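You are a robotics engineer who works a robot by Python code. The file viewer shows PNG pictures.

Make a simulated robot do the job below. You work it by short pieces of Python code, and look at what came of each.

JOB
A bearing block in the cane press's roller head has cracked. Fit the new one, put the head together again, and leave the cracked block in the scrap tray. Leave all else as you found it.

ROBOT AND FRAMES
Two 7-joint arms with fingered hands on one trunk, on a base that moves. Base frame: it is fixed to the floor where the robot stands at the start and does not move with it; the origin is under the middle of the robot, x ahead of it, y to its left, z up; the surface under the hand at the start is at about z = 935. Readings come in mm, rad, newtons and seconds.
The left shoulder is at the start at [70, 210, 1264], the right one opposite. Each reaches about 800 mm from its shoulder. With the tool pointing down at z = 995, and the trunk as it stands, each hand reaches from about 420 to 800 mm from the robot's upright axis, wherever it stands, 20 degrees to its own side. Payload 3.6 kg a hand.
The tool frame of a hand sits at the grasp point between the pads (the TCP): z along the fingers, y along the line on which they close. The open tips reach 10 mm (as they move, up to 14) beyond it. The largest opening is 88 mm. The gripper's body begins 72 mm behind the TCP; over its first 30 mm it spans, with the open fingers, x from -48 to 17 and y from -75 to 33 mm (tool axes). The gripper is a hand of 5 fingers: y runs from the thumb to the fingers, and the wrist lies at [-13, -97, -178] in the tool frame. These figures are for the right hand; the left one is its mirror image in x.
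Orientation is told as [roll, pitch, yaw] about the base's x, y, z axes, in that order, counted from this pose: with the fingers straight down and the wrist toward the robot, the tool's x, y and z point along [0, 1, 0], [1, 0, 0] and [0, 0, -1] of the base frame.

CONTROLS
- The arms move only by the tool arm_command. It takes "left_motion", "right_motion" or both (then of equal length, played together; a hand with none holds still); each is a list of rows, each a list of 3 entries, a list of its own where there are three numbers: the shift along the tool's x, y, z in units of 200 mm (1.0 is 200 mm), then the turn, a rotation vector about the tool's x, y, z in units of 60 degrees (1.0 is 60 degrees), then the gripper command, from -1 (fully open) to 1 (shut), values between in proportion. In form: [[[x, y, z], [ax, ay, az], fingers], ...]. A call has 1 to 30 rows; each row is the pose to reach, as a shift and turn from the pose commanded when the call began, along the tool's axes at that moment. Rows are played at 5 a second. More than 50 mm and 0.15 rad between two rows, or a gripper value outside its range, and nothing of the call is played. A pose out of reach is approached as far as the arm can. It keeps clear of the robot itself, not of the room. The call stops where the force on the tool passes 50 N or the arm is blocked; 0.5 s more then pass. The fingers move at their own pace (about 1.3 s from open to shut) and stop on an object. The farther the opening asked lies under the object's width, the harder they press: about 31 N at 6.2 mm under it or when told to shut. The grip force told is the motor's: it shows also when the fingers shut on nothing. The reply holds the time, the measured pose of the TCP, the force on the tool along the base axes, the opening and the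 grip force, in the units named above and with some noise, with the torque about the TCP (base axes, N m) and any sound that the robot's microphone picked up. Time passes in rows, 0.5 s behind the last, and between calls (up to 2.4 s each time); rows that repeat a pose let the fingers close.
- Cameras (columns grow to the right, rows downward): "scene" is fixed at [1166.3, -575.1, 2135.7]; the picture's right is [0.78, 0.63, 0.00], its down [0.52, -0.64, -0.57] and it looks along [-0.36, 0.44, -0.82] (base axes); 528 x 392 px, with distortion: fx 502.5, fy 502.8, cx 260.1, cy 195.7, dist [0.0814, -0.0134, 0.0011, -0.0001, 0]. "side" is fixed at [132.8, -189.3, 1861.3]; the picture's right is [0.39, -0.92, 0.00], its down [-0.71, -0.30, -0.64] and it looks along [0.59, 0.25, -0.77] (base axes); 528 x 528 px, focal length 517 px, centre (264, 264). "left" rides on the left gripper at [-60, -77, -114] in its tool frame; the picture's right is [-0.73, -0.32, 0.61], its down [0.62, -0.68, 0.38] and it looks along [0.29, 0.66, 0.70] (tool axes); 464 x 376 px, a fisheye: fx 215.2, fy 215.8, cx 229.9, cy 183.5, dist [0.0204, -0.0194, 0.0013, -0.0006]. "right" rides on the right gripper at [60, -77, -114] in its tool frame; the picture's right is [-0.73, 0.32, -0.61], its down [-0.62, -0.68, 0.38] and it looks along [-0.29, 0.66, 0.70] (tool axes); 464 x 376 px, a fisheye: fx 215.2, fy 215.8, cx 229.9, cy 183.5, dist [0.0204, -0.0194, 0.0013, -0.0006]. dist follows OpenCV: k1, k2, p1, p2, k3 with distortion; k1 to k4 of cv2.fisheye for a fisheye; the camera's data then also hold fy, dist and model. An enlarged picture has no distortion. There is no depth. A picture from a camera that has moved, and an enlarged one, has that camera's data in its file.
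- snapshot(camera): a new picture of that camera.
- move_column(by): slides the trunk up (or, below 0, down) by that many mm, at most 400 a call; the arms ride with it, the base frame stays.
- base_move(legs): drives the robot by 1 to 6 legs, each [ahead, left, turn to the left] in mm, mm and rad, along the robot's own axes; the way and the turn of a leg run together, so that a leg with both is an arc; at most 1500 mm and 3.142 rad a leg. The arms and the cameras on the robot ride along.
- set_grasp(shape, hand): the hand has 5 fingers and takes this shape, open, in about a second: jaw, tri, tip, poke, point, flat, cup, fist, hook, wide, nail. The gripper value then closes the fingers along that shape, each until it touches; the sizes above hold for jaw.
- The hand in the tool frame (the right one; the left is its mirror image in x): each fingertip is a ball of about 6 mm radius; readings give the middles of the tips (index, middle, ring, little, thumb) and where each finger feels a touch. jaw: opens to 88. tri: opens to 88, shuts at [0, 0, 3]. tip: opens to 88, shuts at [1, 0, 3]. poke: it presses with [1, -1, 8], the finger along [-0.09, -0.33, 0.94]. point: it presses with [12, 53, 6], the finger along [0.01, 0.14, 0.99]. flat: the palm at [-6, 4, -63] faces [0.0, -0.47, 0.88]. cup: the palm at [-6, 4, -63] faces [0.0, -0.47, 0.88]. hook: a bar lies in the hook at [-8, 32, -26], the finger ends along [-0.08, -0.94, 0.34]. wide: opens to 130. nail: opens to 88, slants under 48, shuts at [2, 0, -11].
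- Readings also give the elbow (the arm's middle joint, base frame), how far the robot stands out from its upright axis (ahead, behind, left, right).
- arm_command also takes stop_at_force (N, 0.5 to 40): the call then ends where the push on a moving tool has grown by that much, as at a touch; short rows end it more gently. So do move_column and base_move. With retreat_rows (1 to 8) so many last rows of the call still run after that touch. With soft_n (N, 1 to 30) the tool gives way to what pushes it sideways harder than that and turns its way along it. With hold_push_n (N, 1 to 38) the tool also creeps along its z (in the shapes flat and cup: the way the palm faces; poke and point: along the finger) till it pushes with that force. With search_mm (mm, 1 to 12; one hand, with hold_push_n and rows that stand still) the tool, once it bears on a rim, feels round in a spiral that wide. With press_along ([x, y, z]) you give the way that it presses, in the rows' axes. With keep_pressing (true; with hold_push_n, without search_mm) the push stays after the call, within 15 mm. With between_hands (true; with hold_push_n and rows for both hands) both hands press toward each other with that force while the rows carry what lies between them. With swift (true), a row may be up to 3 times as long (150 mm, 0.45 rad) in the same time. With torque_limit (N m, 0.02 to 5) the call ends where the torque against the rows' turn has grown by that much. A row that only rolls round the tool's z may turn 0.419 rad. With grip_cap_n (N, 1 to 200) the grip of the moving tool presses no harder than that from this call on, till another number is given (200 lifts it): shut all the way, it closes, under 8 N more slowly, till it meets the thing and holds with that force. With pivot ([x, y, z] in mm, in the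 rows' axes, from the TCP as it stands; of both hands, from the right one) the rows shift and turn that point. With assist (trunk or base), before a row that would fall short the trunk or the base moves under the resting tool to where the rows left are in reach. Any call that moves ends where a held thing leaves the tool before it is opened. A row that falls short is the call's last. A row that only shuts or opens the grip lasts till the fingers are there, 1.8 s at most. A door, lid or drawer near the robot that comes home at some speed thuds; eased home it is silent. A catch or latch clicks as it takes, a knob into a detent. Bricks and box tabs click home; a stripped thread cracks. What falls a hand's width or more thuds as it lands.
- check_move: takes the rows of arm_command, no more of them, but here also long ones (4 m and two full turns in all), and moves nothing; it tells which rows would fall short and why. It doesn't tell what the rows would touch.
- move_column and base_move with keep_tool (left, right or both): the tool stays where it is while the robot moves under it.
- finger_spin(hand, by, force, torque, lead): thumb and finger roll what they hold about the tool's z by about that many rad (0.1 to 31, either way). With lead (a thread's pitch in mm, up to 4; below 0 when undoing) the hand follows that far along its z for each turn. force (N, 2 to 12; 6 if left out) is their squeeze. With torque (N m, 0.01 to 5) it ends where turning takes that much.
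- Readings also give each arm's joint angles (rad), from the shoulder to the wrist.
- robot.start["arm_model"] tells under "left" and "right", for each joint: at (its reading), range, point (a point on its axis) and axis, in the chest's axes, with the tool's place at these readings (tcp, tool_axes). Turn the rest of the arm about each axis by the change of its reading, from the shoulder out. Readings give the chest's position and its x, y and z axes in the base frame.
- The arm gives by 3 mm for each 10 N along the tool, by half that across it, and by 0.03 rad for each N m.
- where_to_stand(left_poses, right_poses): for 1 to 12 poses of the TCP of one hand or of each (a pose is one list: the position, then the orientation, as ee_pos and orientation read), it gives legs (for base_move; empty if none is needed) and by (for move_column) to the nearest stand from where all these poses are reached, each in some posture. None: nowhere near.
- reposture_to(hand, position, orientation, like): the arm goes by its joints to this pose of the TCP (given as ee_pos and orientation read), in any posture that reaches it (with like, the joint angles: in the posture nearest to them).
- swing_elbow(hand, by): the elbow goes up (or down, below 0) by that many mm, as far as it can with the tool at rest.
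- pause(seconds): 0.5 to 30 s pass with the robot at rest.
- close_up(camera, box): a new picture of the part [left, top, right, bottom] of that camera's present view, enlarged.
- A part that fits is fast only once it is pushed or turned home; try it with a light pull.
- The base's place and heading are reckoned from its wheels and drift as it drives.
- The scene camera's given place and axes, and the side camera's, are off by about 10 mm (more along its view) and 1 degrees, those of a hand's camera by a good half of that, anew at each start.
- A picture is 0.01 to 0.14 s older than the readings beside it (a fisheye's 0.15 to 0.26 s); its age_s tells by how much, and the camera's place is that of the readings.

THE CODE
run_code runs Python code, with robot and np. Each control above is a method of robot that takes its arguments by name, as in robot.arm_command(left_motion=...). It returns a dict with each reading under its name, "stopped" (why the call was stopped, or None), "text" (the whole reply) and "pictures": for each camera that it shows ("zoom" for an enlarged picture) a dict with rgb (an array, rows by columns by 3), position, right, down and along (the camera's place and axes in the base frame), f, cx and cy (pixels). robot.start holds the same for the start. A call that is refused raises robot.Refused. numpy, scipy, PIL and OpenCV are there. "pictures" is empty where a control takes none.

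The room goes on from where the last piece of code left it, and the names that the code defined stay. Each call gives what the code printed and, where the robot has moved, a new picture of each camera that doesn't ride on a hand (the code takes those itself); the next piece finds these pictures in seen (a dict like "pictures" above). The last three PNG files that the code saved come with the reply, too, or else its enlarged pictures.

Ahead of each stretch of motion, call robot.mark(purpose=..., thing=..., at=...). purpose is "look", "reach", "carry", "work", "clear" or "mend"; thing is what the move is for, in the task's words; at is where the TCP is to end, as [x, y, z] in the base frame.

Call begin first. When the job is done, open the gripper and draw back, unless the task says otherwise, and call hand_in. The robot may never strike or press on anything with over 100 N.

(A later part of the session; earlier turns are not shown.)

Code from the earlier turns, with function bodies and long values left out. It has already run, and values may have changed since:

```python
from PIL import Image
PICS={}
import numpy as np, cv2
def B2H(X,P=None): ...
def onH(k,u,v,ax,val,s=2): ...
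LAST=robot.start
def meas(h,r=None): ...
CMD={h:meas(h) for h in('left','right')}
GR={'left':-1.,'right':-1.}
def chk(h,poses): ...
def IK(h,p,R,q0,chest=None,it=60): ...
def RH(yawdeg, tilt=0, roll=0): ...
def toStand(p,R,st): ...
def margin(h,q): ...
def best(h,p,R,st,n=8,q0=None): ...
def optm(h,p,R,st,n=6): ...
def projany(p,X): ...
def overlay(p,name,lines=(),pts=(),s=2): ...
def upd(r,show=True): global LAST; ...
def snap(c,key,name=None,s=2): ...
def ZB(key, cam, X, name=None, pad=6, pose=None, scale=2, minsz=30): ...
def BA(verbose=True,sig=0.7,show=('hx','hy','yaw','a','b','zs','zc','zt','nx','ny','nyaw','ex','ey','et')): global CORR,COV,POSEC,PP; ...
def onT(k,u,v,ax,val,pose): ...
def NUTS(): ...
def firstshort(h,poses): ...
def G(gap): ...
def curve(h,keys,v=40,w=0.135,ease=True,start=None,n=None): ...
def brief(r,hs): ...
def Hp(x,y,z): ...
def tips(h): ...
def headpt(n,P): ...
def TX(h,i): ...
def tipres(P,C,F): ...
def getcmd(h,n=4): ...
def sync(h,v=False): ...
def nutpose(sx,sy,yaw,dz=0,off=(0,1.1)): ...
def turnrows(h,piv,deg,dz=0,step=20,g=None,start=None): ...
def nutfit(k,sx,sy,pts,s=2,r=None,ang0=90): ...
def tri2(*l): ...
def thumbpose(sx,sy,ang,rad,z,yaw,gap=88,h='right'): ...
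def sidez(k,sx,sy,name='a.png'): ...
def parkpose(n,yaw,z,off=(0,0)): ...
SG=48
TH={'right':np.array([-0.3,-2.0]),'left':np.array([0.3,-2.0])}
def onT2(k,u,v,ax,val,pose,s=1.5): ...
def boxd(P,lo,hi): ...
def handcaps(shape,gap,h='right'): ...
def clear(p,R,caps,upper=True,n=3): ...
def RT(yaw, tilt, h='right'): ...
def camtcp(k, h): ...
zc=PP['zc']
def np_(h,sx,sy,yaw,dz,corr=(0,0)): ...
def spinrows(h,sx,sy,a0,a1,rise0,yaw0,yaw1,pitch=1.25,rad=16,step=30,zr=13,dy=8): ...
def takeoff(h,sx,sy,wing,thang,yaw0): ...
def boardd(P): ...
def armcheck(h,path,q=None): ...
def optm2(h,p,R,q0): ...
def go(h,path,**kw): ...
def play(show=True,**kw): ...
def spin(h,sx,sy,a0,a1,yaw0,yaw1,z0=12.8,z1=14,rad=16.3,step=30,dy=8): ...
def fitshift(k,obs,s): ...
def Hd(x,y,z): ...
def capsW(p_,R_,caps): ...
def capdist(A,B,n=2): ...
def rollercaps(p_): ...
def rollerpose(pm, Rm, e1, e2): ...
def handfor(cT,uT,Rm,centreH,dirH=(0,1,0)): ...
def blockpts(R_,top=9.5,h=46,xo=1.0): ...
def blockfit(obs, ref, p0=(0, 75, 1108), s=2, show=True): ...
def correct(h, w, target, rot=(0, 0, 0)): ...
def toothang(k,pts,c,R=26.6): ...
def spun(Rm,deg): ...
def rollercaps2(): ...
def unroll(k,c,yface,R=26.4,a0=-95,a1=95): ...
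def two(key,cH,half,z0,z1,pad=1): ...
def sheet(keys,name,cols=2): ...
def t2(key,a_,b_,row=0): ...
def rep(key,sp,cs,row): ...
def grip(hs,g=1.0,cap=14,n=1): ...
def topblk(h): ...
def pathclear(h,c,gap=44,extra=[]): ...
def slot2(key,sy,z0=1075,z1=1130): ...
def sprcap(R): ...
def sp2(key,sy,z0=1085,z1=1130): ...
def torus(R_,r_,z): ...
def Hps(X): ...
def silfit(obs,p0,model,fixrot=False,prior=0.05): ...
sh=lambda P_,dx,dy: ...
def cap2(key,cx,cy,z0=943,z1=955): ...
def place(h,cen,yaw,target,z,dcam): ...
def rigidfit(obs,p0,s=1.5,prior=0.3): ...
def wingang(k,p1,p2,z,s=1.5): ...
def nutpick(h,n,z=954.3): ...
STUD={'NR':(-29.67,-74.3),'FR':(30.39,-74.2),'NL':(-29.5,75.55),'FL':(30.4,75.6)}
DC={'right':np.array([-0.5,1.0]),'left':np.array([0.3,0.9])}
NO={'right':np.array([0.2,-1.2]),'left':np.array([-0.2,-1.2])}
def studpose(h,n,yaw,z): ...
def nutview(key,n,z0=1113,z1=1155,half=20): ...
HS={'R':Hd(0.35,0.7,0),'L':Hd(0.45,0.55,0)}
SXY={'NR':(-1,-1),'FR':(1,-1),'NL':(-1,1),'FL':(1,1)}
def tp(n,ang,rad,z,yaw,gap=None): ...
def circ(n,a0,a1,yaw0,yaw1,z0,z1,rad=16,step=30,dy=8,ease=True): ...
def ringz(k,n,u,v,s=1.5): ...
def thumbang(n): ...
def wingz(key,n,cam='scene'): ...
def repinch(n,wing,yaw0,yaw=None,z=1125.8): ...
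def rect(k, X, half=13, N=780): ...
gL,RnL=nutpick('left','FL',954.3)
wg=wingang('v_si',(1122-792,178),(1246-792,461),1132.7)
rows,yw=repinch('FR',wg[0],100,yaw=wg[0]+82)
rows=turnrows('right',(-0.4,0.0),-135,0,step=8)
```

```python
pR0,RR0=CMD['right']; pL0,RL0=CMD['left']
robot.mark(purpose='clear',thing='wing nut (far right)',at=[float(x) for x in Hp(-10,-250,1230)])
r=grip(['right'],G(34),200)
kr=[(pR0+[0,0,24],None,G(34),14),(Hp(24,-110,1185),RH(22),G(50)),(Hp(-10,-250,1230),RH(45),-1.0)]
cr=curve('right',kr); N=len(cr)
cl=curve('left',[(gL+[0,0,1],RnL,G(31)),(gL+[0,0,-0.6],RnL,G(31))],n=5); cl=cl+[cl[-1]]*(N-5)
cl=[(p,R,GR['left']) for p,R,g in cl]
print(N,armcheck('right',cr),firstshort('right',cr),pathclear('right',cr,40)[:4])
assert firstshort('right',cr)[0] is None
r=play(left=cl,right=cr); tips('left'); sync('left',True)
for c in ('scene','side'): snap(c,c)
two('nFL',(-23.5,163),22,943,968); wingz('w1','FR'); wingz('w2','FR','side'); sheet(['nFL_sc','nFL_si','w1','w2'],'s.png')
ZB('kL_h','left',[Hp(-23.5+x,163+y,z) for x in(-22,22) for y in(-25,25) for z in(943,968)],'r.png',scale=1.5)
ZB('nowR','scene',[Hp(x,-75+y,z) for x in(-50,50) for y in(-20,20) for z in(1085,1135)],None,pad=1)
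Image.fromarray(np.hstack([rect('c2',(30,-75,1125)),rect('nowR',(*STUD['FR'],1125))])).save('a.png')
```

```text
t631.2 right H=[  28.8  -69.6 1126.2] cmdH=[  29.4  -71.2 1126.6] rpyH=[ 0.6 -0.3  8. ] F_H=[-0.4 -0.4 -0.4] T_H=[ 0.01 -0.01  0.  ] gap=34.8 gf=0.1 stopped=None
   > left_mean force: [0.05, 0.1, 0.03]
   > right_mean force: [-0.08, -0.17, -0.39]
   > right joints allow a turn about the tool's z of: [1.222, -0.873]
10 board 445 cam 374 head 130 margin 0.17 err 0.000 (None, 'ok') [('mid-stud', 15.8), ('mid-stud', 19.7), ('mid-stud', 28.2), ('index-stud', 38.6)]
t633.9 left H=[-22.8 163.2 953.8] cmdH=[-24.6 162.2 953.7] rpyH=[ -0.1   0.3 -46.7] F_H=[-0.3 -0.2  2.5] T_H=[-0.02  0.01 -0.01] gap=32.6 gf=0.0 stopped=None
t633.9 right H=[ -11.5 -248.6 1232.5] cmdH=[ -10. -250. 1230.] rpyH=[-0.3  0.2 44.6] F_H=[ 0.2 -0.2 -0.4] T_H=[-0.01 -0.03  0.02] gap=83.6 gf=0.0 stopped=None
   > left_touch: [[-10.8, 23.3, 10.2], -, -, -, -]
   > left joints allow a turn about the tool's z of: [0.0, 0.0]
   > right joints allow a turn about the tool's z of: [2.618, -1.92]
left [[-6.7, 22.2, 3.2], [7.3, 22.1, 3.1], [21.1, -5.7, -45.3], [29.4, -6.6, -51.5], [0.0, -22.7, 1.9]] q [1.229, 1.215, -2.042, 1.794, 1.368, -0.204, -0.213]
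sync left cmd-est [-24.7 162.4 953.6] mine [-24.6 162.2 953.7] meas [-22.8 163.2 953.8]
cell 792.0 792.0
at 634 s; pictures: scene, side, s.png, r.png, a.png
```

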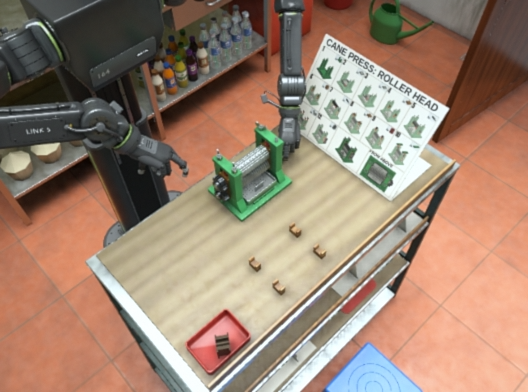

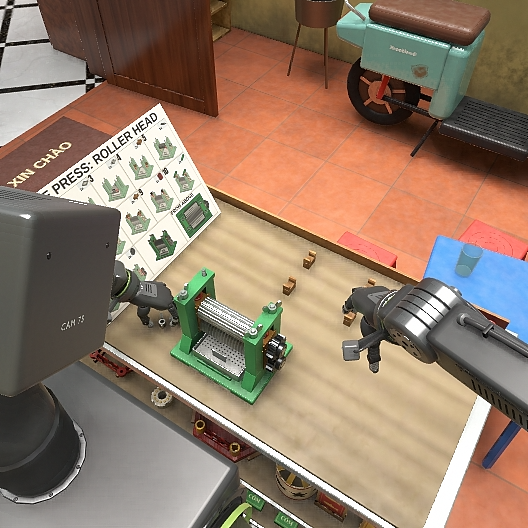

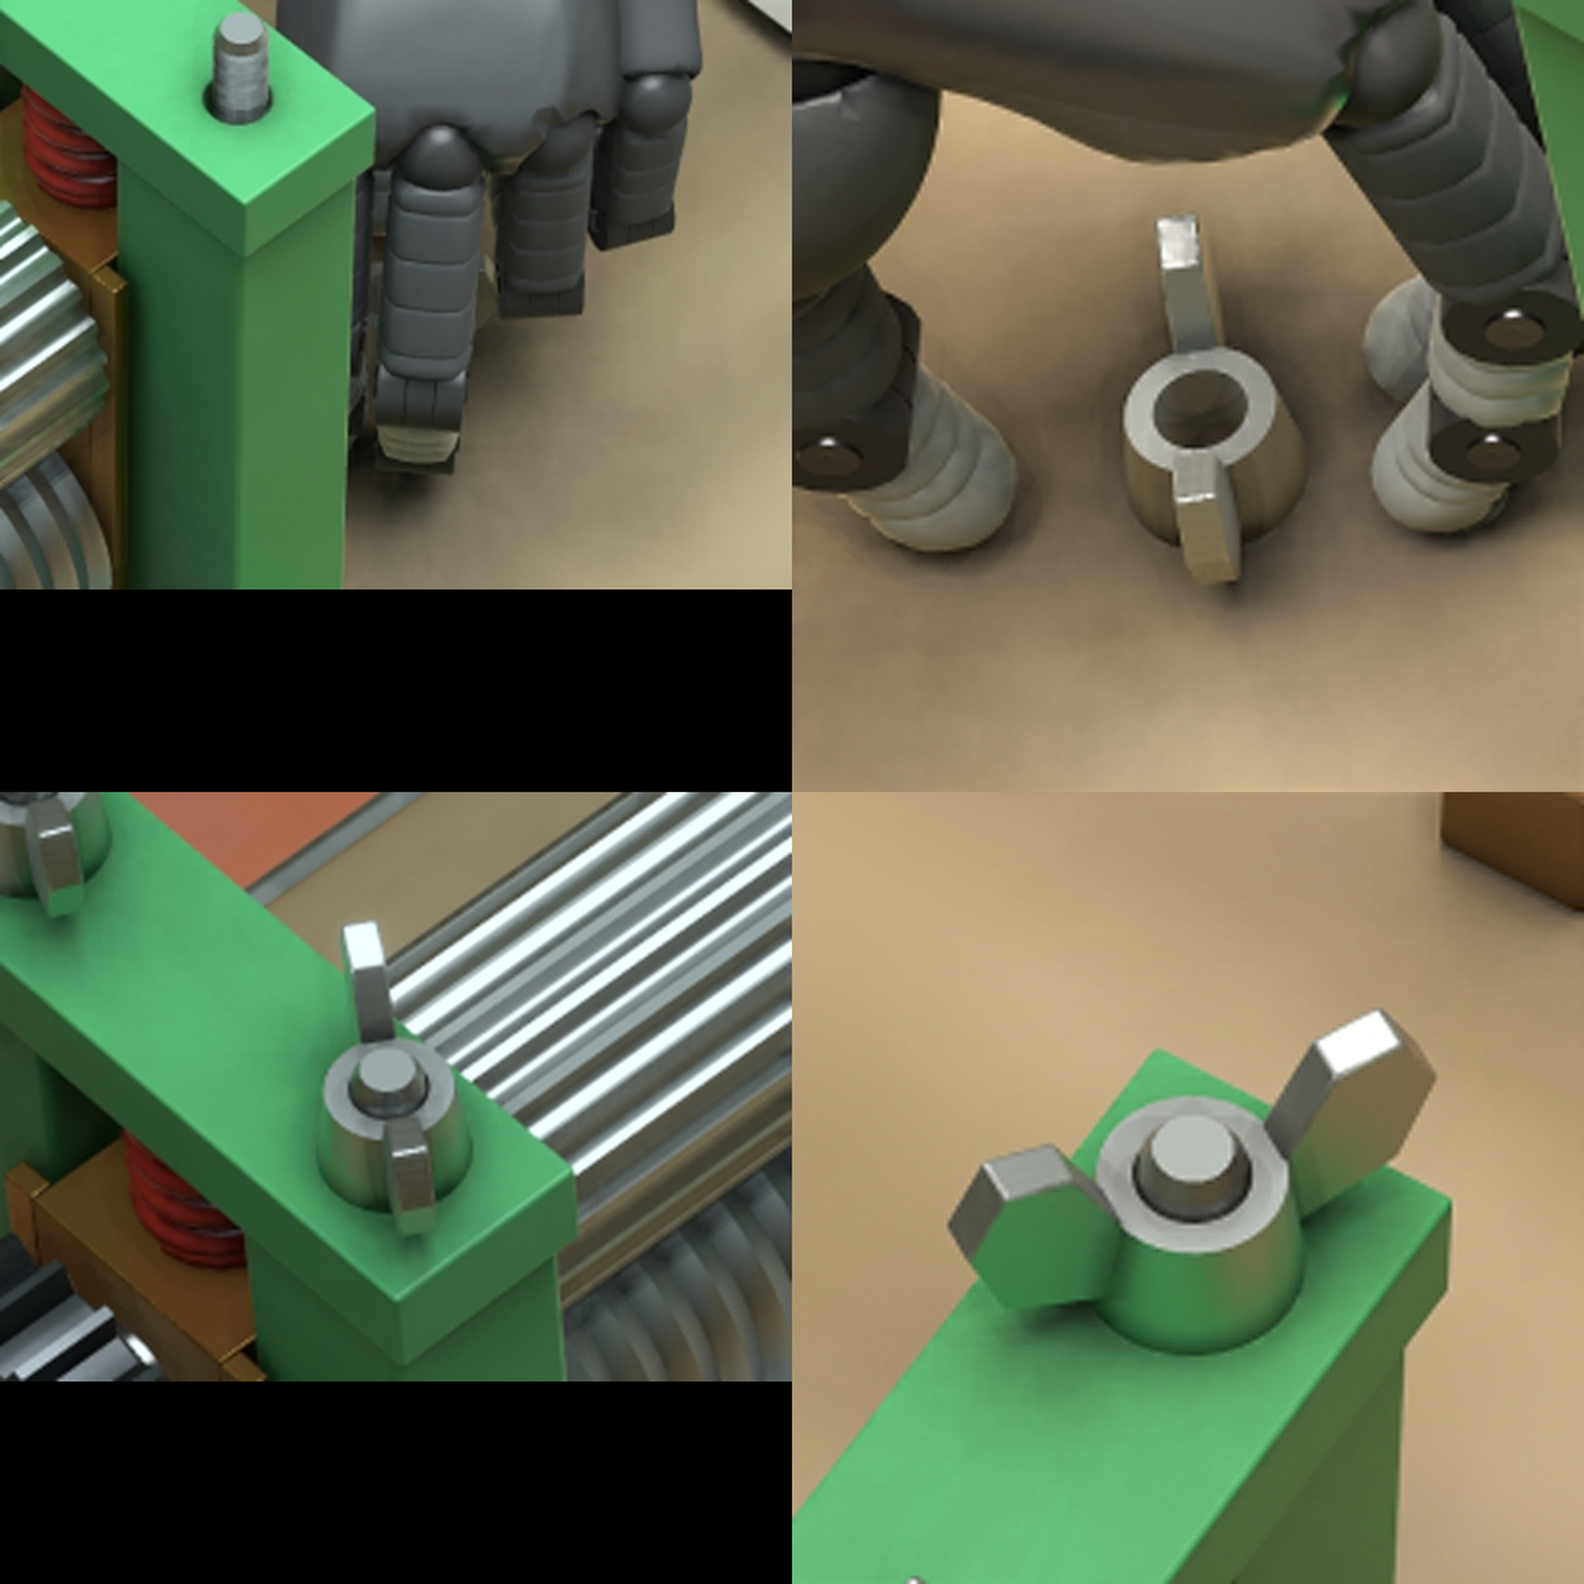

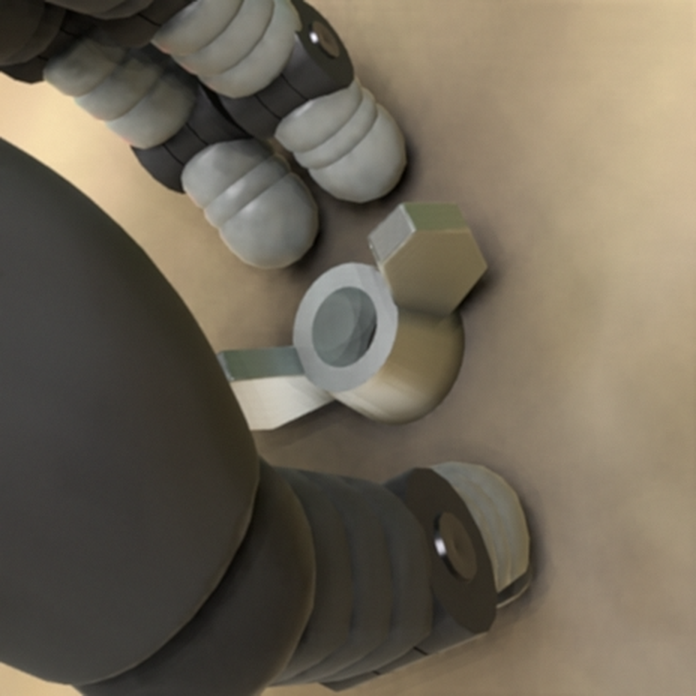

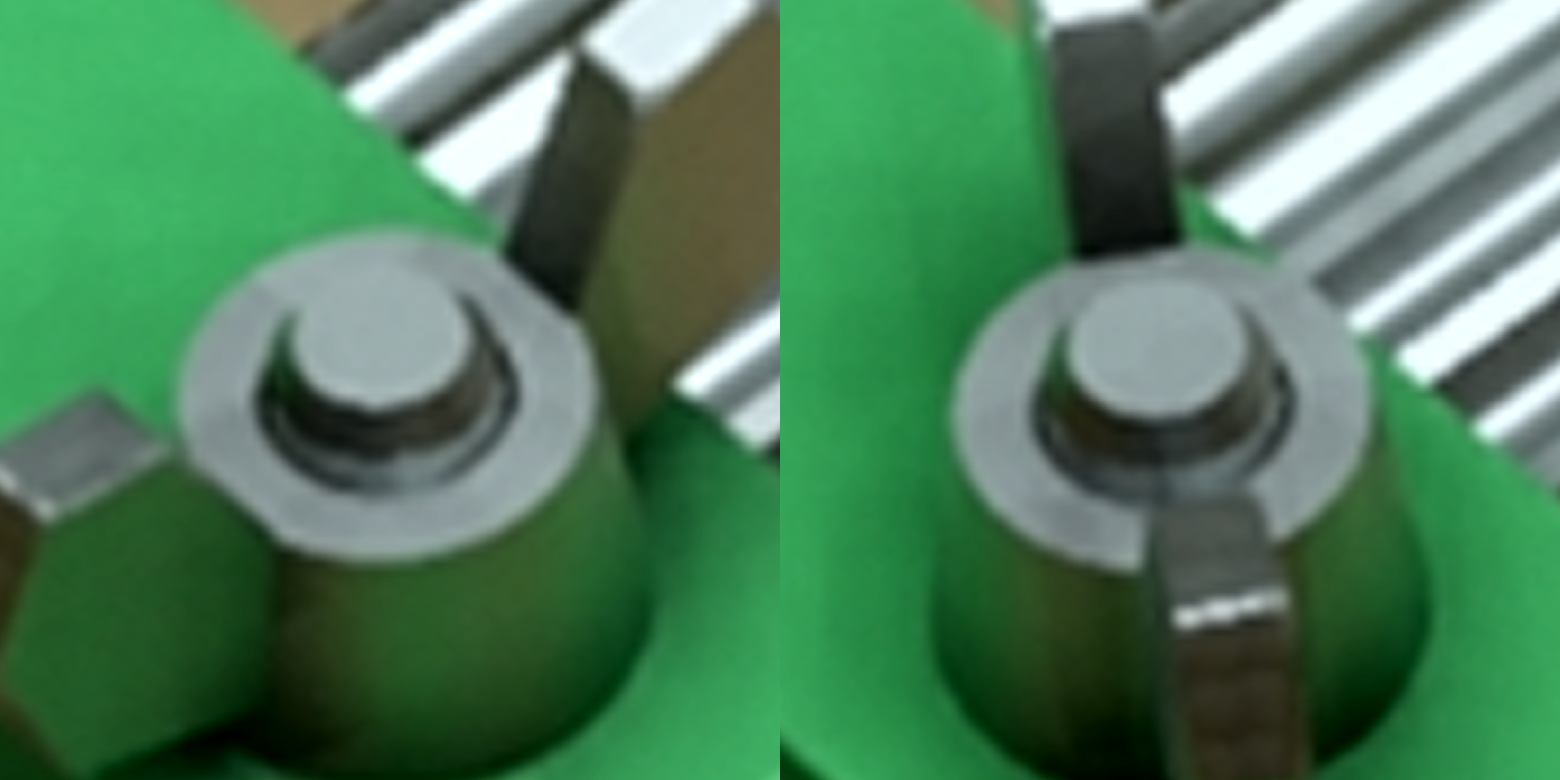

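```python
robot.mark(purpose='reach',thing='wing nut (far left)',at=[float(x) for x in CMD['left'][0]])
r=grip(['left'],1.0,10,n=3); tips('left')
for c in ('scene','side'): snap(c,c)
two('nFL',(-23.5,163),18,943,968); sheet(['nFL_sc','nFL_si'],'s.png')
ZB('kL_h','left',[Hp(-23.5+x,163+y,z) for x in(-22,22) for y in(-18,18) for z in(943,968)],'r.png',scale=1.5)
pL0,RL0=CMD['left']; Y0=12
hL,RhL=studpose('left','FL',Y0,1142)
kl=[(pL0+[0,0,20],None,1.0,9),(Hp(-18,160,1050),RH(-40),1.0),(Hp(12,122,1150),RH(-12),1.0),(hL+Hd(-1,4,13),RH(8),1.0,30),(hL,RhL,1.0,12)]
cl=curve('left',kl)
full=cl+[(*studpose('left','FL',y_,1130),1.0) for y_ in range(Y0,-140,-12)]
print(len(cl),pathclear('left',cl,8)); print(armcheck('left',cl),armcheck('left',full),firstshort('left',cl),firstshort('left',full[:30]))
```

```text
t636.0 left H=[-22.7 163.4 954.1] cmdH=[-24.7 162.4 953.6] rpyH=[ -0.1   0.2 -46.7] F_H=[0.5 0.5 1.5] T_H=[-0.01 -0.04  0.  ] gap=7.9 gf=9.6 stopped=None
   > left_mean force: [0.33, -0.1, 2.02]
   > left_touch: [[-5.6, 3.0, 4.0], [4.9, 5.9, 6.8], -, -, [-1.1, -9.3, 3.5]]
   > right_mean force: [-0.08, 0.15, 0.05]
   > left joints allow a turn about the tool's z of: [0.0, 0.0]
left [[-8.3, 6.5, 2.9], [7.8, 5.9, 3.6], [21.0, -6.6, -51.1], [30.0, -6.8, -57.1], [-0.5, -13.9, 2.0]] q [1.227, 1.216, -2.042, 1.794, 1.367, -0.204, -0.211]
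cell 792.0 792.0
13 [('index-table', 1.7), ('index-table', 9.9), ('index-table', 23.8), ('index2-post', 43.1), ('index2-post', 43.2), ('index2-post', 41.7), ('index-post', 43.4), ('index-stud', 40.0), ('index-stud', 30.2), ('index-stud', 19.2), ('index-stud', 18.0), ('thumb-stud', 14.1), ('thumb-stud', 7.6)]
board 61 cam 114 head 108 margin 0.12 err 0.001 board 61 cam 114 head 108 margin 0.11 err 0.001 (None, 'ok') (None, 'ok')
at 636 s; pictures: scene, side, s.png, r.png
```

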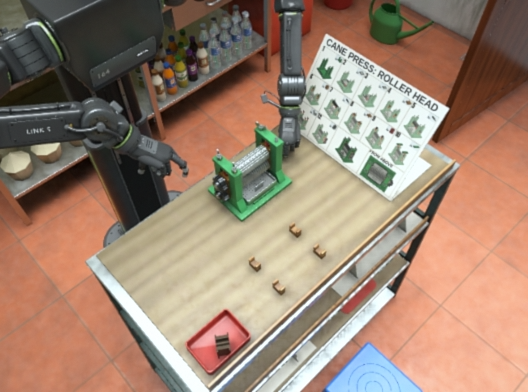

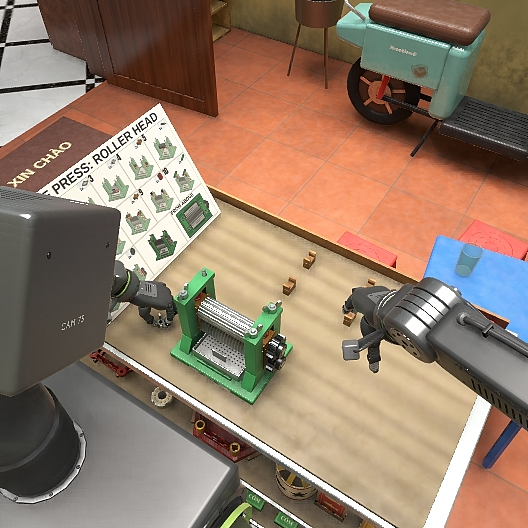

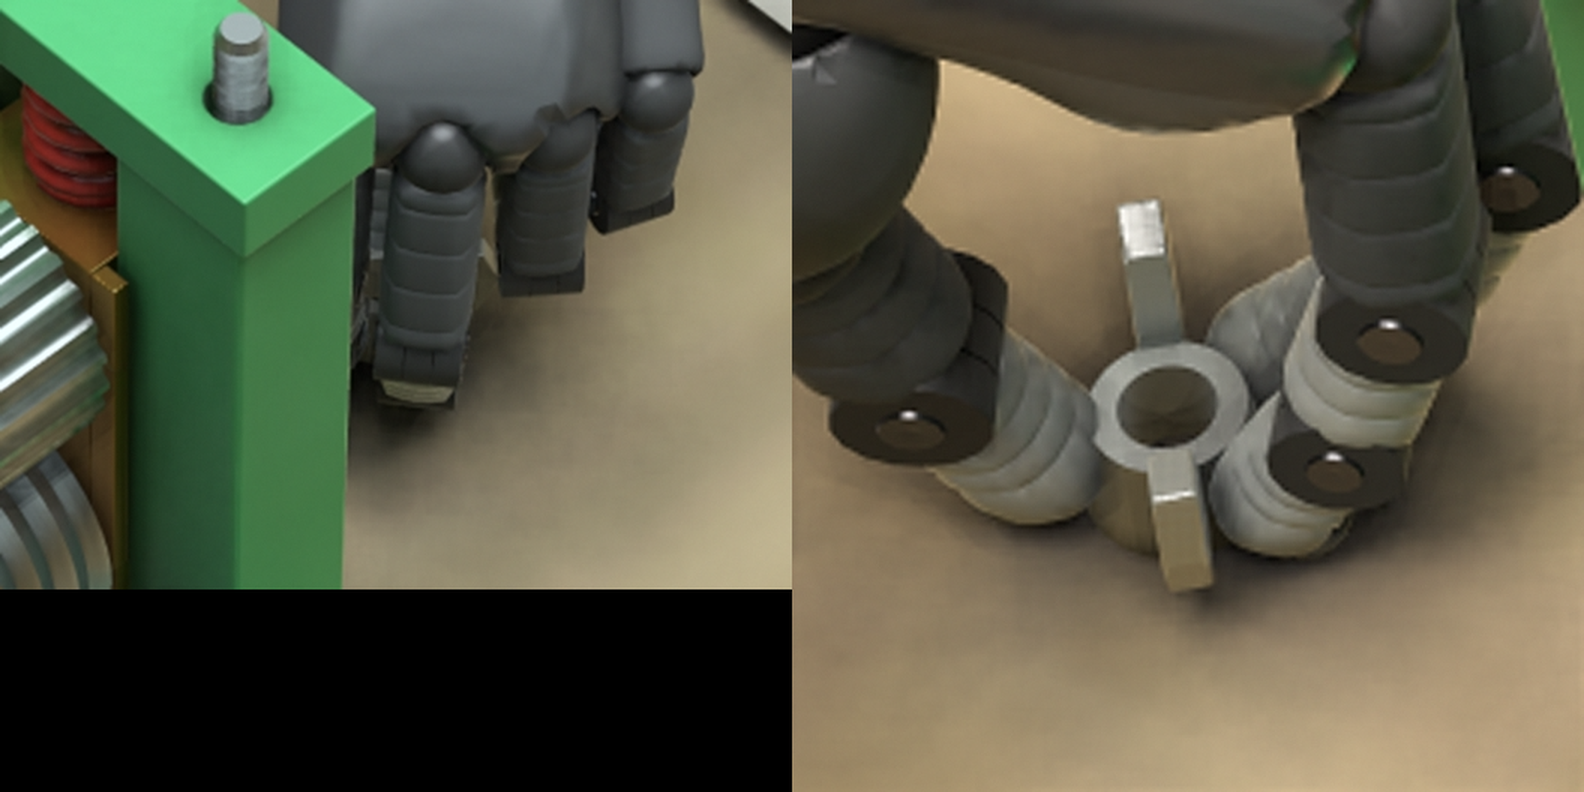

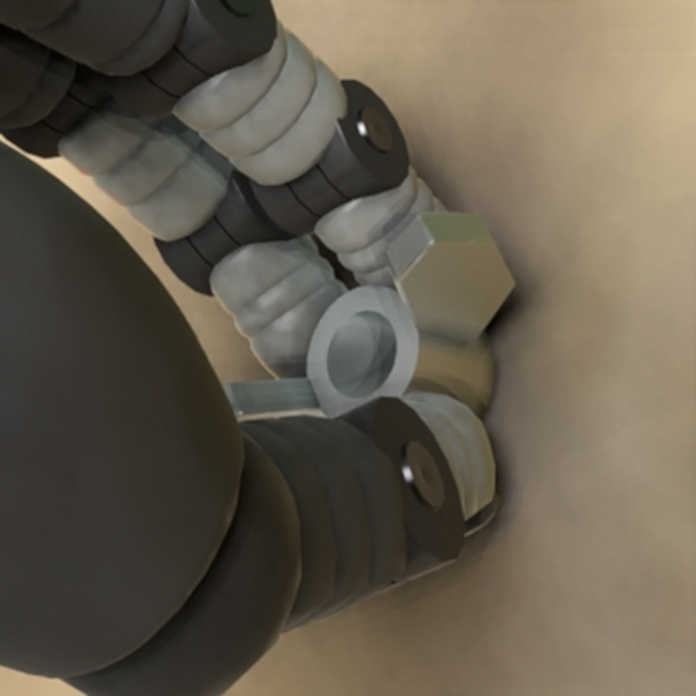

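```python
print(len(cl), CMD['left'] if 'left' in CMD else CMD, GR)
robot.mark(purpose='carry',thing='wing nut',at=[float(v) for v in hL])
r=play(left=cl)
sync('left')
nutview('v','FL')
```

```text
13 (array([594.83, 256.66, 953.55]), array([[ 0.83,  0.56, -0.  ],
       [ 0.56, -0.83,  0.  ],
       [-0.  , -0.01, -1.  ]])) {'left': 1.0, 'right': -1.0}
t639.2 left H=[  30.1   75.4 1143.1] cmdH=[  29.8   73.7 1142. ] rpyH=[-0.1 -0.2 12.1] F_H=[ 1.1 -0.4  0. ] T_H=[ 0.   -0.03  0.01] gap=8.0 gf=10.3 stopped=None
   > left_touch: [[-4.8, 4.3, 2.8], [4.9, 3.8, 3.5], -, -, [-0.5, -9.1, 3.4]]
   > left joints allow a turn about the tool's z of: [2.967, -1.745]
cell 792.0 792.0
at 639 s; pictures: scene, side, s.png, r.png
```

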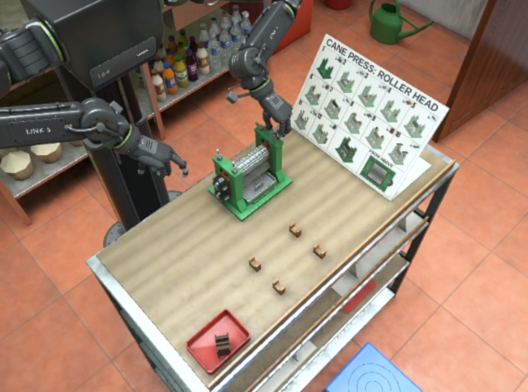

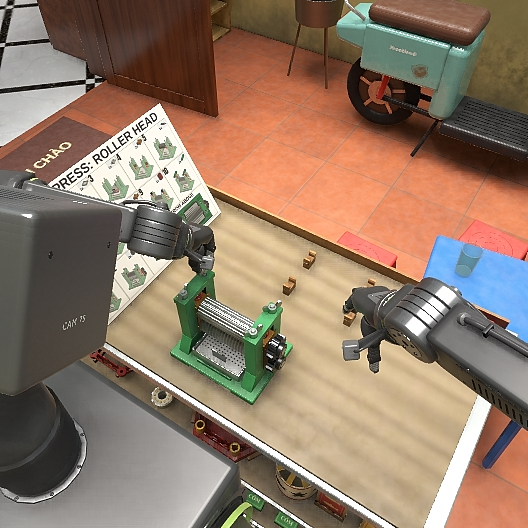

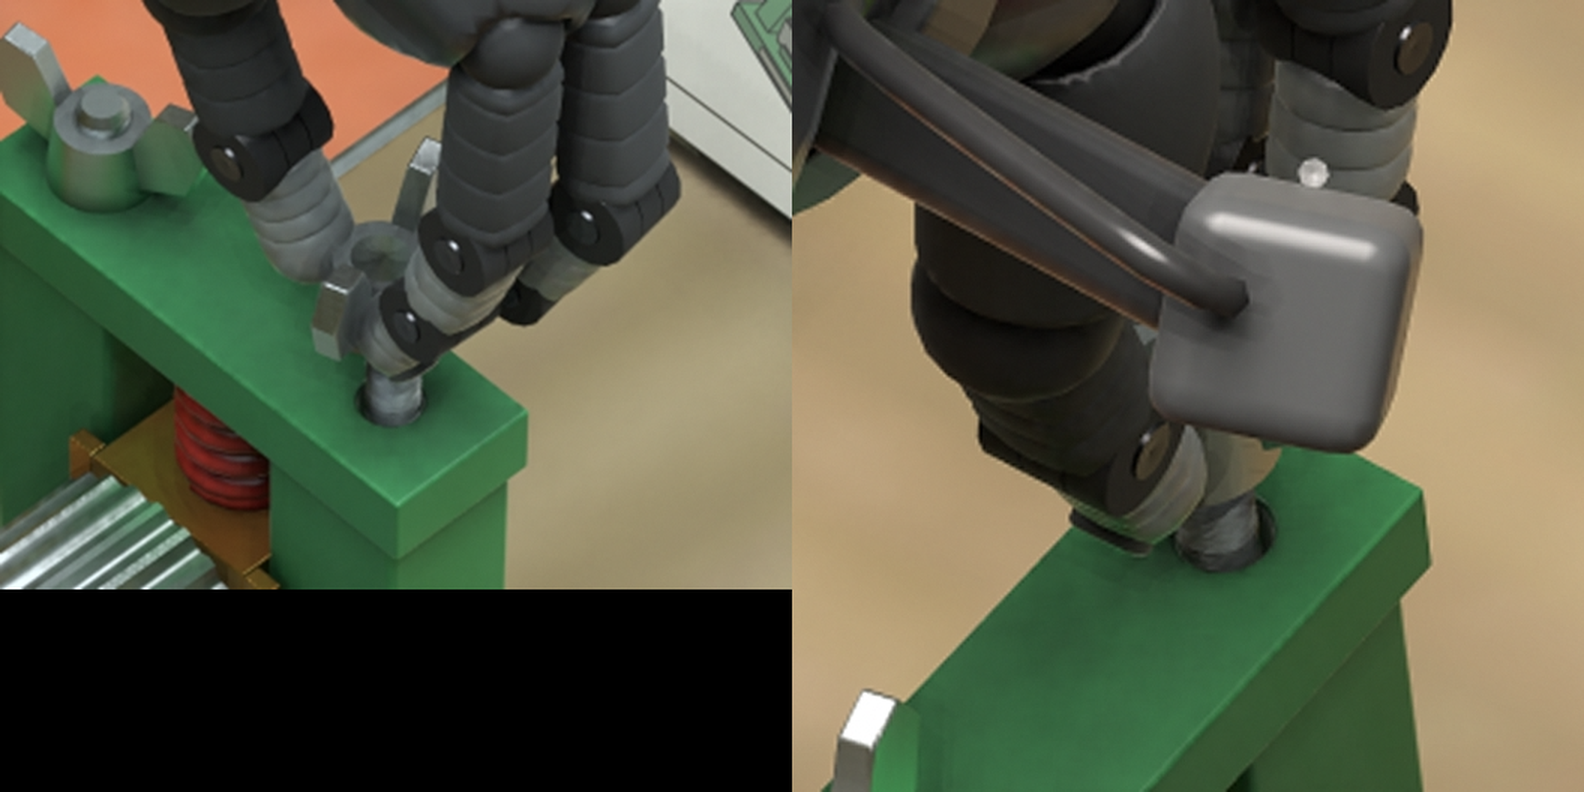

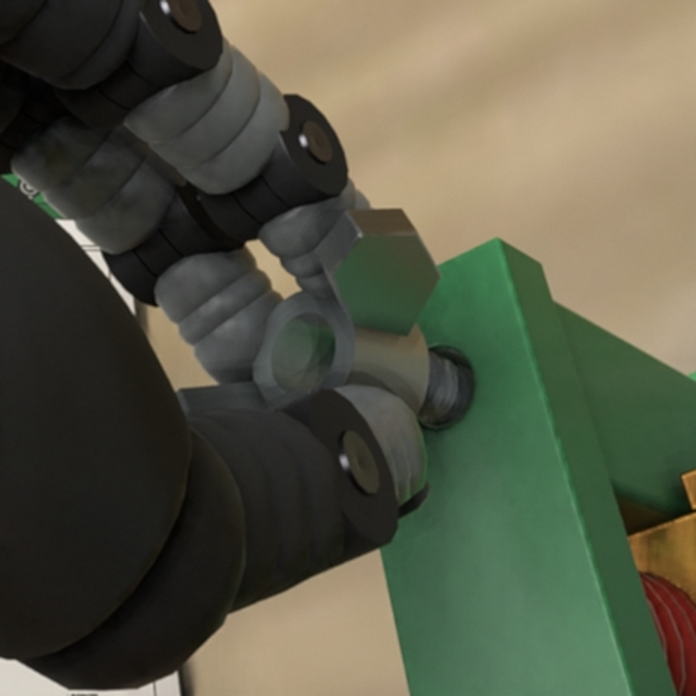

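```python
print(tri2(('v_sc',379,250,1.5),('v_h',304,351,1.5)))
for z in (1141.5,1142.5,1143.5):
    print(z,onH('v_sc',379,250,'z',z,1.5).round(1),onH('v_h',304,351,'z',z,1.5).round(1))
# stud foot (hole centre in cap)
print('hole sc',onH('v_sc',392,402,'z',zc,1.5).round(1),'hole si',onH('v_si',1224-792,532,'z',zc,1.5).round(1),'hole h',onH('v_h',441,388,'z',zc,1.5).round(1))
print('NL top',onH('v_sc',98,99,'z',1128,1.5).round(1),STUD['NL'],STUD['FL'])
print(DC,NO,HS,SXY,SG,TH)
print(B2H(CMD['left'][0]),B2H(meas('left')[0]))
print('wings',onH('v_sc',428,158,'z',1149,1.5).round(1),onH('v_sc',333,287,'z',1149,1.5).round(1))
```

```text
(array([  28.24,   74.33, 1142.89]), [0.21, 0.21])
1141.5 [  27.3   75.5 1141.5] [  28.9   74.9 1141.5]
1142.5 [  27.9   74.8 1142.5] [  28.4   74.3 1142.5]
1143.5 [  28.6   74.2 1143.5] [  27.9   73.7 1143.5]
hole sc [  31.    74.8 1113.5] hole si [  31.1   75.1 1113.5] hole h [  30.7   74.2 1113.5]
NL top [ -30.1   75.4 1128. ] (-29.5, 75.55) (30.4, 75.6)
{'right': array([0.4, 0.5]), 'left': array([0.3, 0.9])} {'right': array([-0.6,  0. ]), 'left': array([0.9, 0.5])} {'R': array([0.46, 0.64, 0.  ]), 'L': array([0.53, 0.47, 0.  ])} {'NR': (-1, -1), 'FR': (1, -1), 'NL': (-1, 1), 'FL': (1, 1)} 48 {'right': array([-0.3, -2. ]), 'left': array([ 0.3, -0.8])}
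[  29.66   74.5  1142.25] [  30.15   75.38 1143.1 ]
wings [  24.5   87.5 1149. ] [  32.7   61.3 1149. ]
at 639 s; pictures: none, as the robot has not moved
```

```python
p_,R_=CMD['left']; p_=p_+Hd(1.8,0.7,0)
robot.mark(purpose='carry',thing='wing nut',at=[float(v) for v in p_+[0,0,-12]])
r=play(left=[(p_+[0,0,z],R_,1.0) for z in(-0.3,-1.5,-4,-7,-10,-12.3,-13.8,-15)],stop_at_force=3)
sync('left',True)
nutview('v','FL',1113,1145)
```

```text
t640.7 left H=[  31.4   75.3 1138.9] cmdH=[  30.8   75.3 1138.6] rpyH=[-0.1 -0.2 12. ] F_H=[-0.1  0.1 -0.3] T_H=[-0.01 -0.03  0.01] gap=6.4 gf=9.6 stopped=stopped in row 5 (left hand): the force on the tool changed by as much as was asked; the commanded pose now lies on the row's line, as far along as the tool got
   > left_touch: [[-6.3, 3.9, 2.8], [2.6, 6.2, 9.1], -, -, [0.3, -7.2, 1.4]]
   > left joints allow a turn about the tool's z of: [2.967, -1.745]
   > stopped in row 5 (left hand): the force on the tool changed by as much as was asked; the commanded pose now lies on the row's line, as far along as the tool got
sync left cmd-est [  30.8   75.3 1138.6] mine [  30.8   75.3 1138.6] meas [  31.4   75.3 1138.9]
cell 792.0 792.0
at 641 s; pictures: scene, side, s.png, r.png
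```

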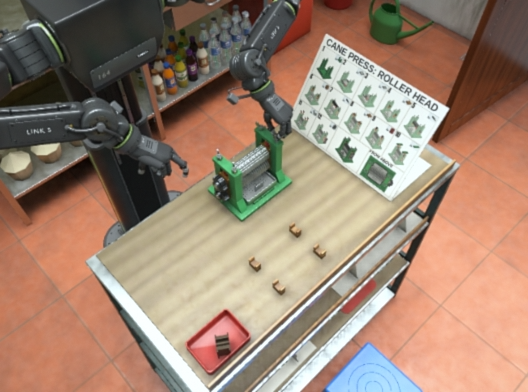

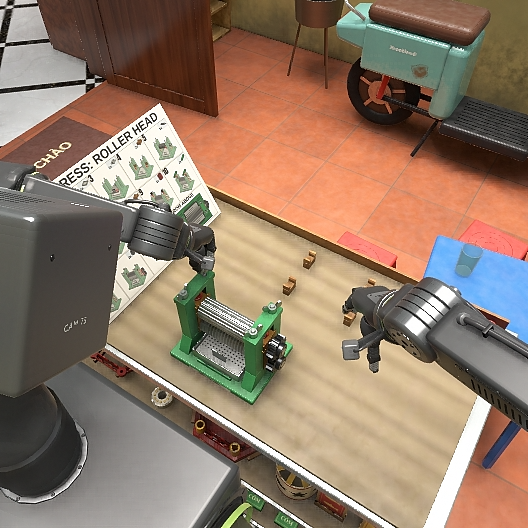

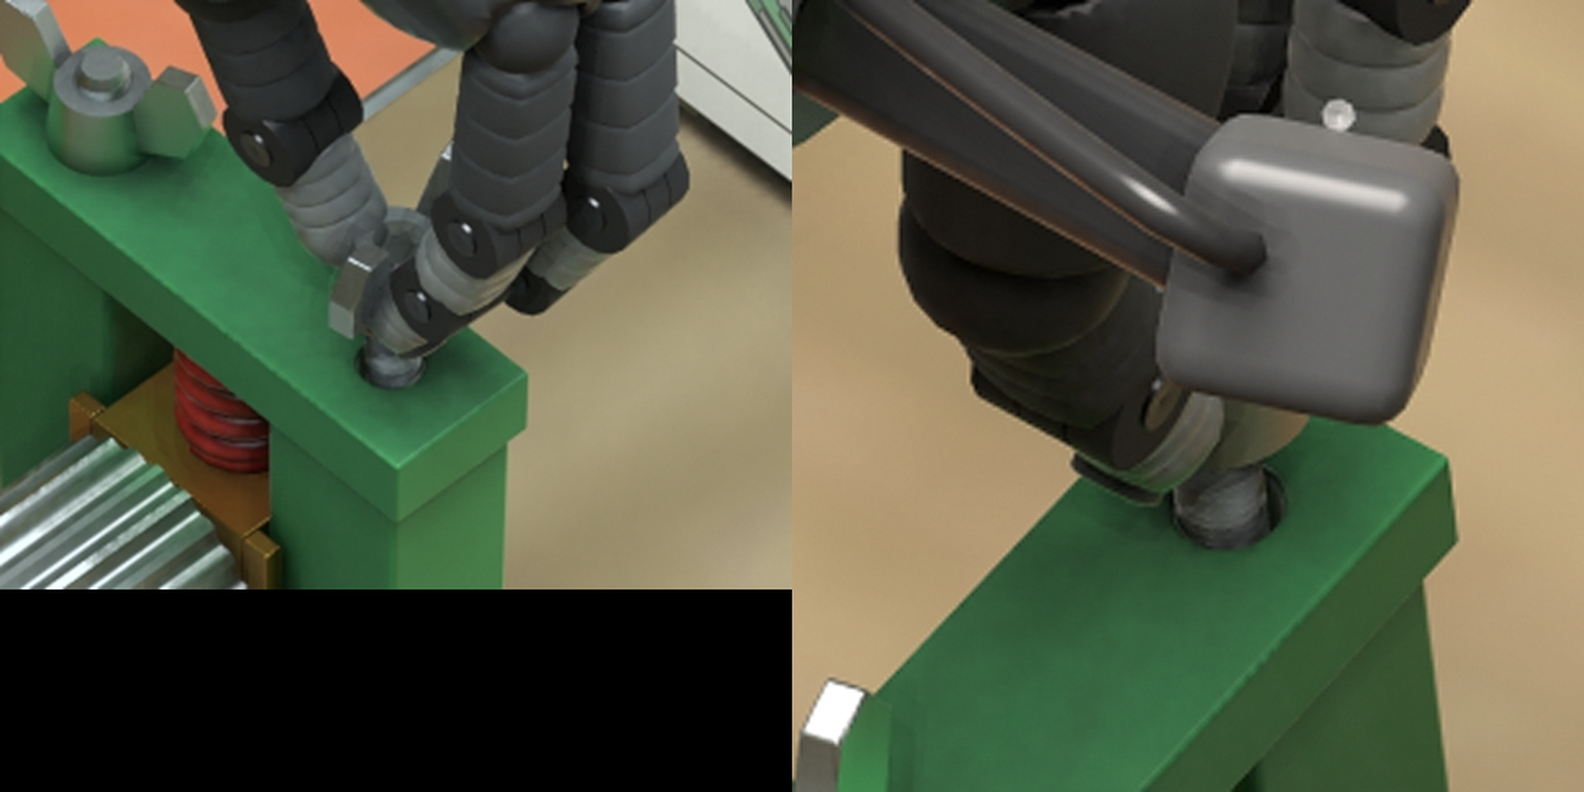

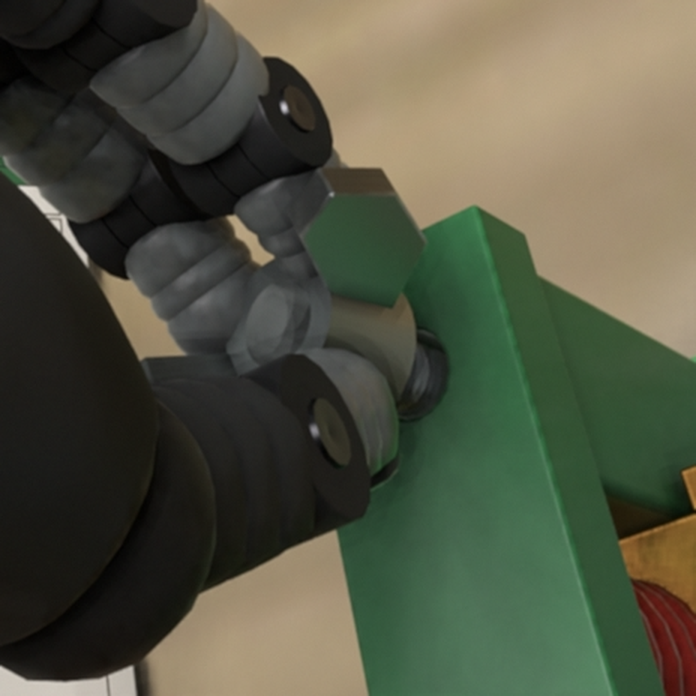

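```python
pts=[Hp(STUD['FL'][0]+x,STUD['FL'][1]+y,z) for x in(-12,12) for y in(-14,14) for z in(1118,1150)]
for c in ('scene','side'): snap(c,c)
ZB('w_sc','scene',pts,'a.png',pad=0,scale=2)
ZB('w_si','side',pts,'b.png',pad=0,scale=2)
ZB('w_h','left',pts,'c.png',pad=0,scale=2)
print(LAST['left_fingertips'])
```

```text
[[-7.7, 6.2, 3.1], [7.2, 7.5, 3.9], [20.1, -2.7, -54.7], [30.8, -4.6, -59.8], [-1.0, -10.0, 1.9]]
at 641 s; pictures: a.png, b.png, c.png
```

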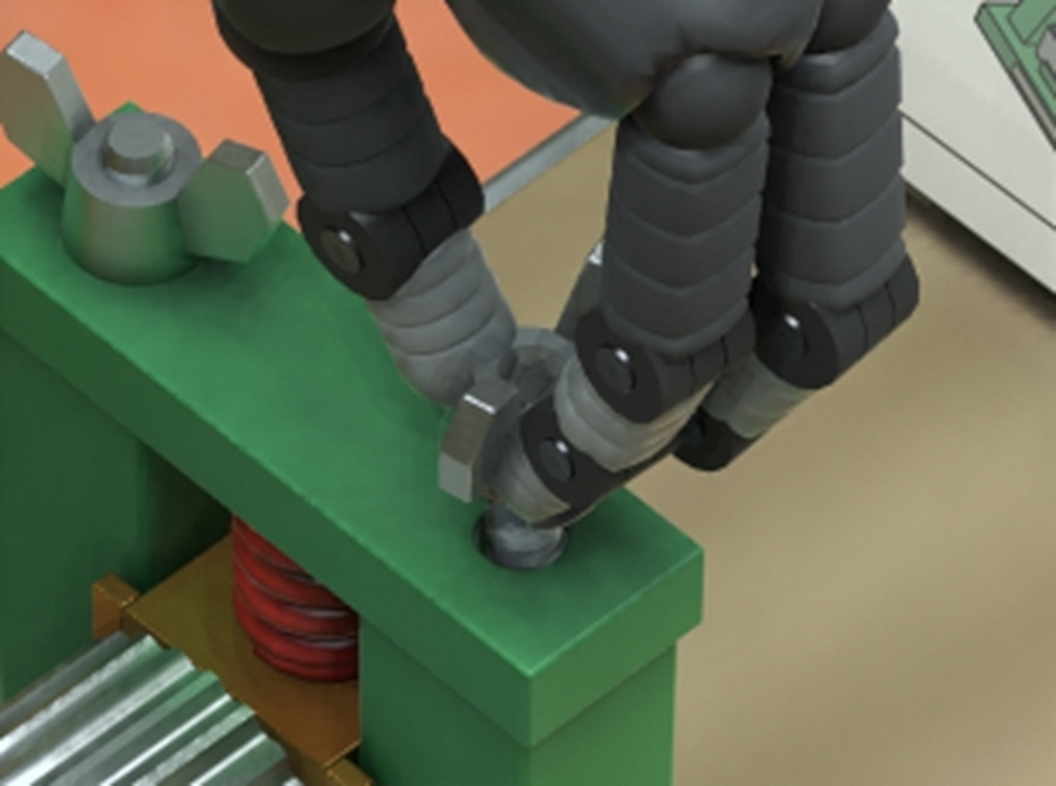

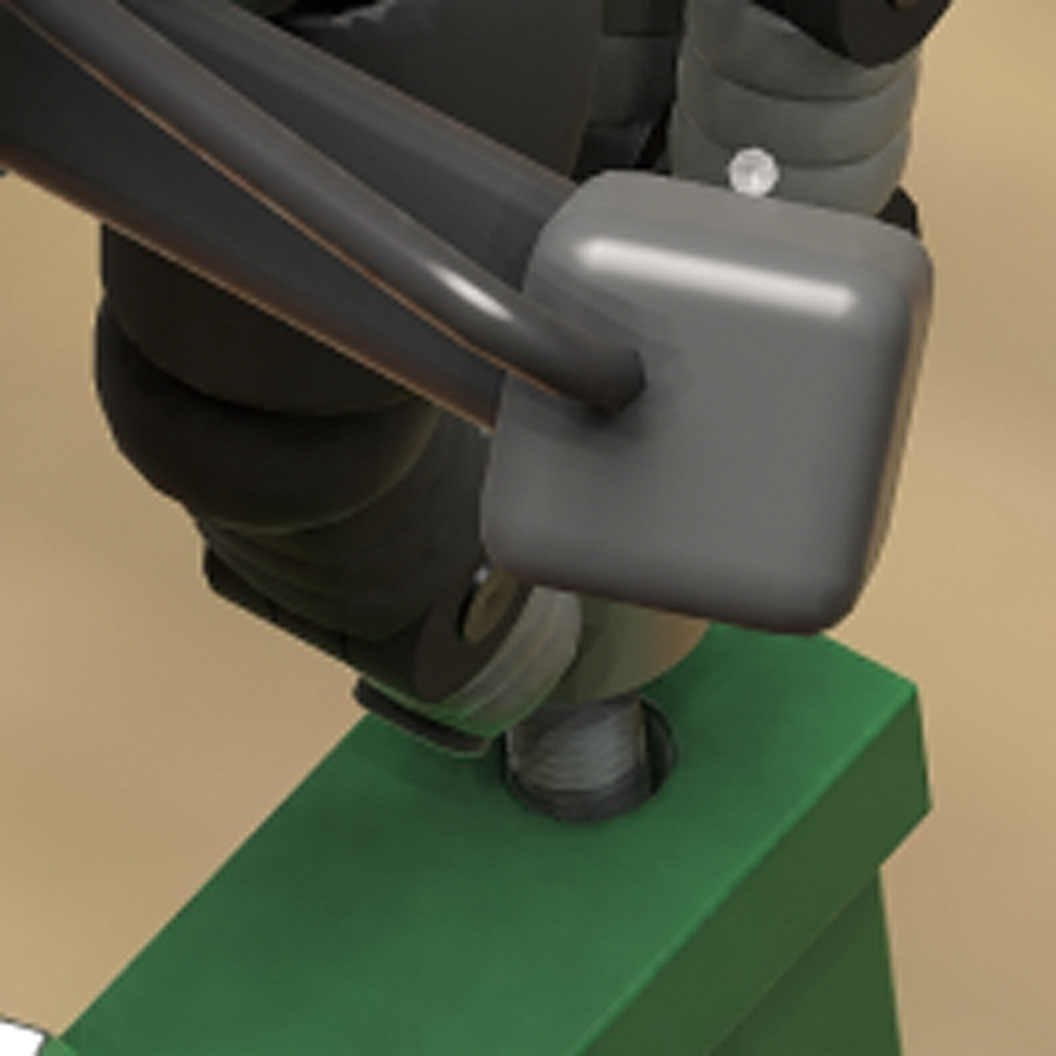

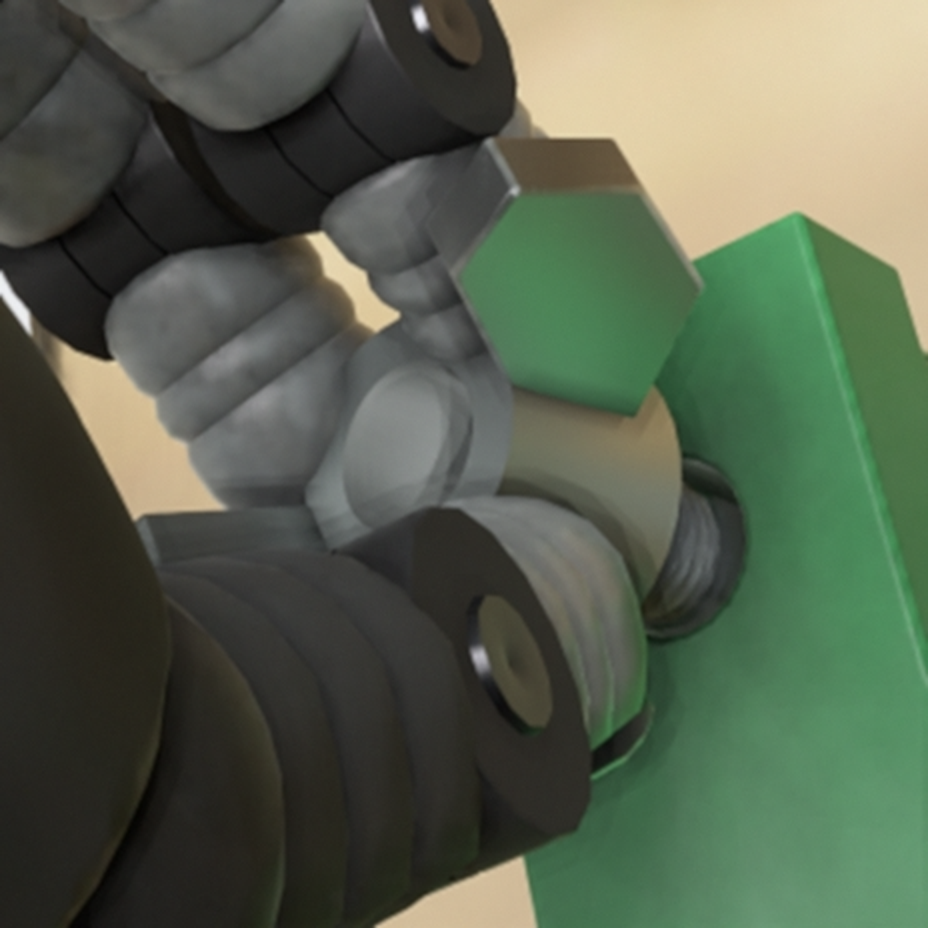

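```python
print('ring',tri2(('w_sc',538,374,2),('w_h',408,446,2)))
for s_,h_ in [((465,397),(518,190)),((441,455),(640,188)),((441,489),(700,288)),((476,377),(455,272))]:
    print(tri2(('w_sc',*s_,2),('w_h',*h_,2)))
print('hole',onH('w_sc',521,538,'z',zc,2).round(1),onH('w_si',590,762,'z',zc,2).round(1),onH('w_h',688,550,'z',zc,2).round(1))
from PIL import Image,ImageDraw
def drawcirc(k,circs,name,s=2):
    im=Image.fromarray(PICS[k]['rgb']).resize((PICS[k]['rgb'].shape[1]*s,PICS[k]['rgb'].shape[0]*s),Image.BICUBIC); d=ImageDraw.Draw(im)
    for (c,ax,rad,col) in circs:
        ax=np.array(ax,float); ax/=np.linalg.norm(ax); e1=np.cross(ax,[0,1,0]); e1/=np.linalg.norm(e1); e2=np.cross(ax,e1)
        P=np.array([Hp(*(np.array(c)+rad*(np.cos(t)*e1+np.sin(t)*e2))) for t in np.linspace(0,2*np.pi,40)])
        uv=projany(PICS[k],P)*s
        d.line([tuple(x) for x in uv],fill=col,width=1)
    im.save(name)
rc=tri2(('w_sc',538,374,2),('w_h',408,446,2))[0]
cs=[(rc,(0,0,1),5.5,'red'),(rc,(0,0,1),3,'red'),(rc+[0,0,-12],(0,0,1),6.5,'yellow'),((*STUD['FL'],1128),(0,0,1),3,'cyan'),((*STUD['FL'],zc),(0,0,1),3,'cyan'),((*STUD['NL'],1128),(0,0,1),3,'cyan'),((*STUD['NL'],1125.8),(0,0,1),5.5,'red'),((*STUD['NL'],zc),(0,0,1),6.5,'yellow')]
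drawcirc('w_sc',cs,'a.png');drawcirc('w_si',cs,'b.png');drawcirc('w_h',cs,'c.png')
```

```text
ring (array([  31.46,   76.  , 1137.92]), [0.24, 0.24])
(array([  35.45,   61.22, 1148.52]), [0.49, 0.49])
(array([  35.83,   57.67, 1142.93]), [0.28, 0.28])
(array([  33.97,   59.67, 1134.83]), [0.14, 0.14])
(array([  33.45,   65.28, 1147.55]), [0.1, 0.1])
hole [  31.1   74.5 1113.5] [  30.7   74.6 1113.5] [  30.8   74.4 1113.5]
at 641 s; pictures: a.png, b.png, c.png
```

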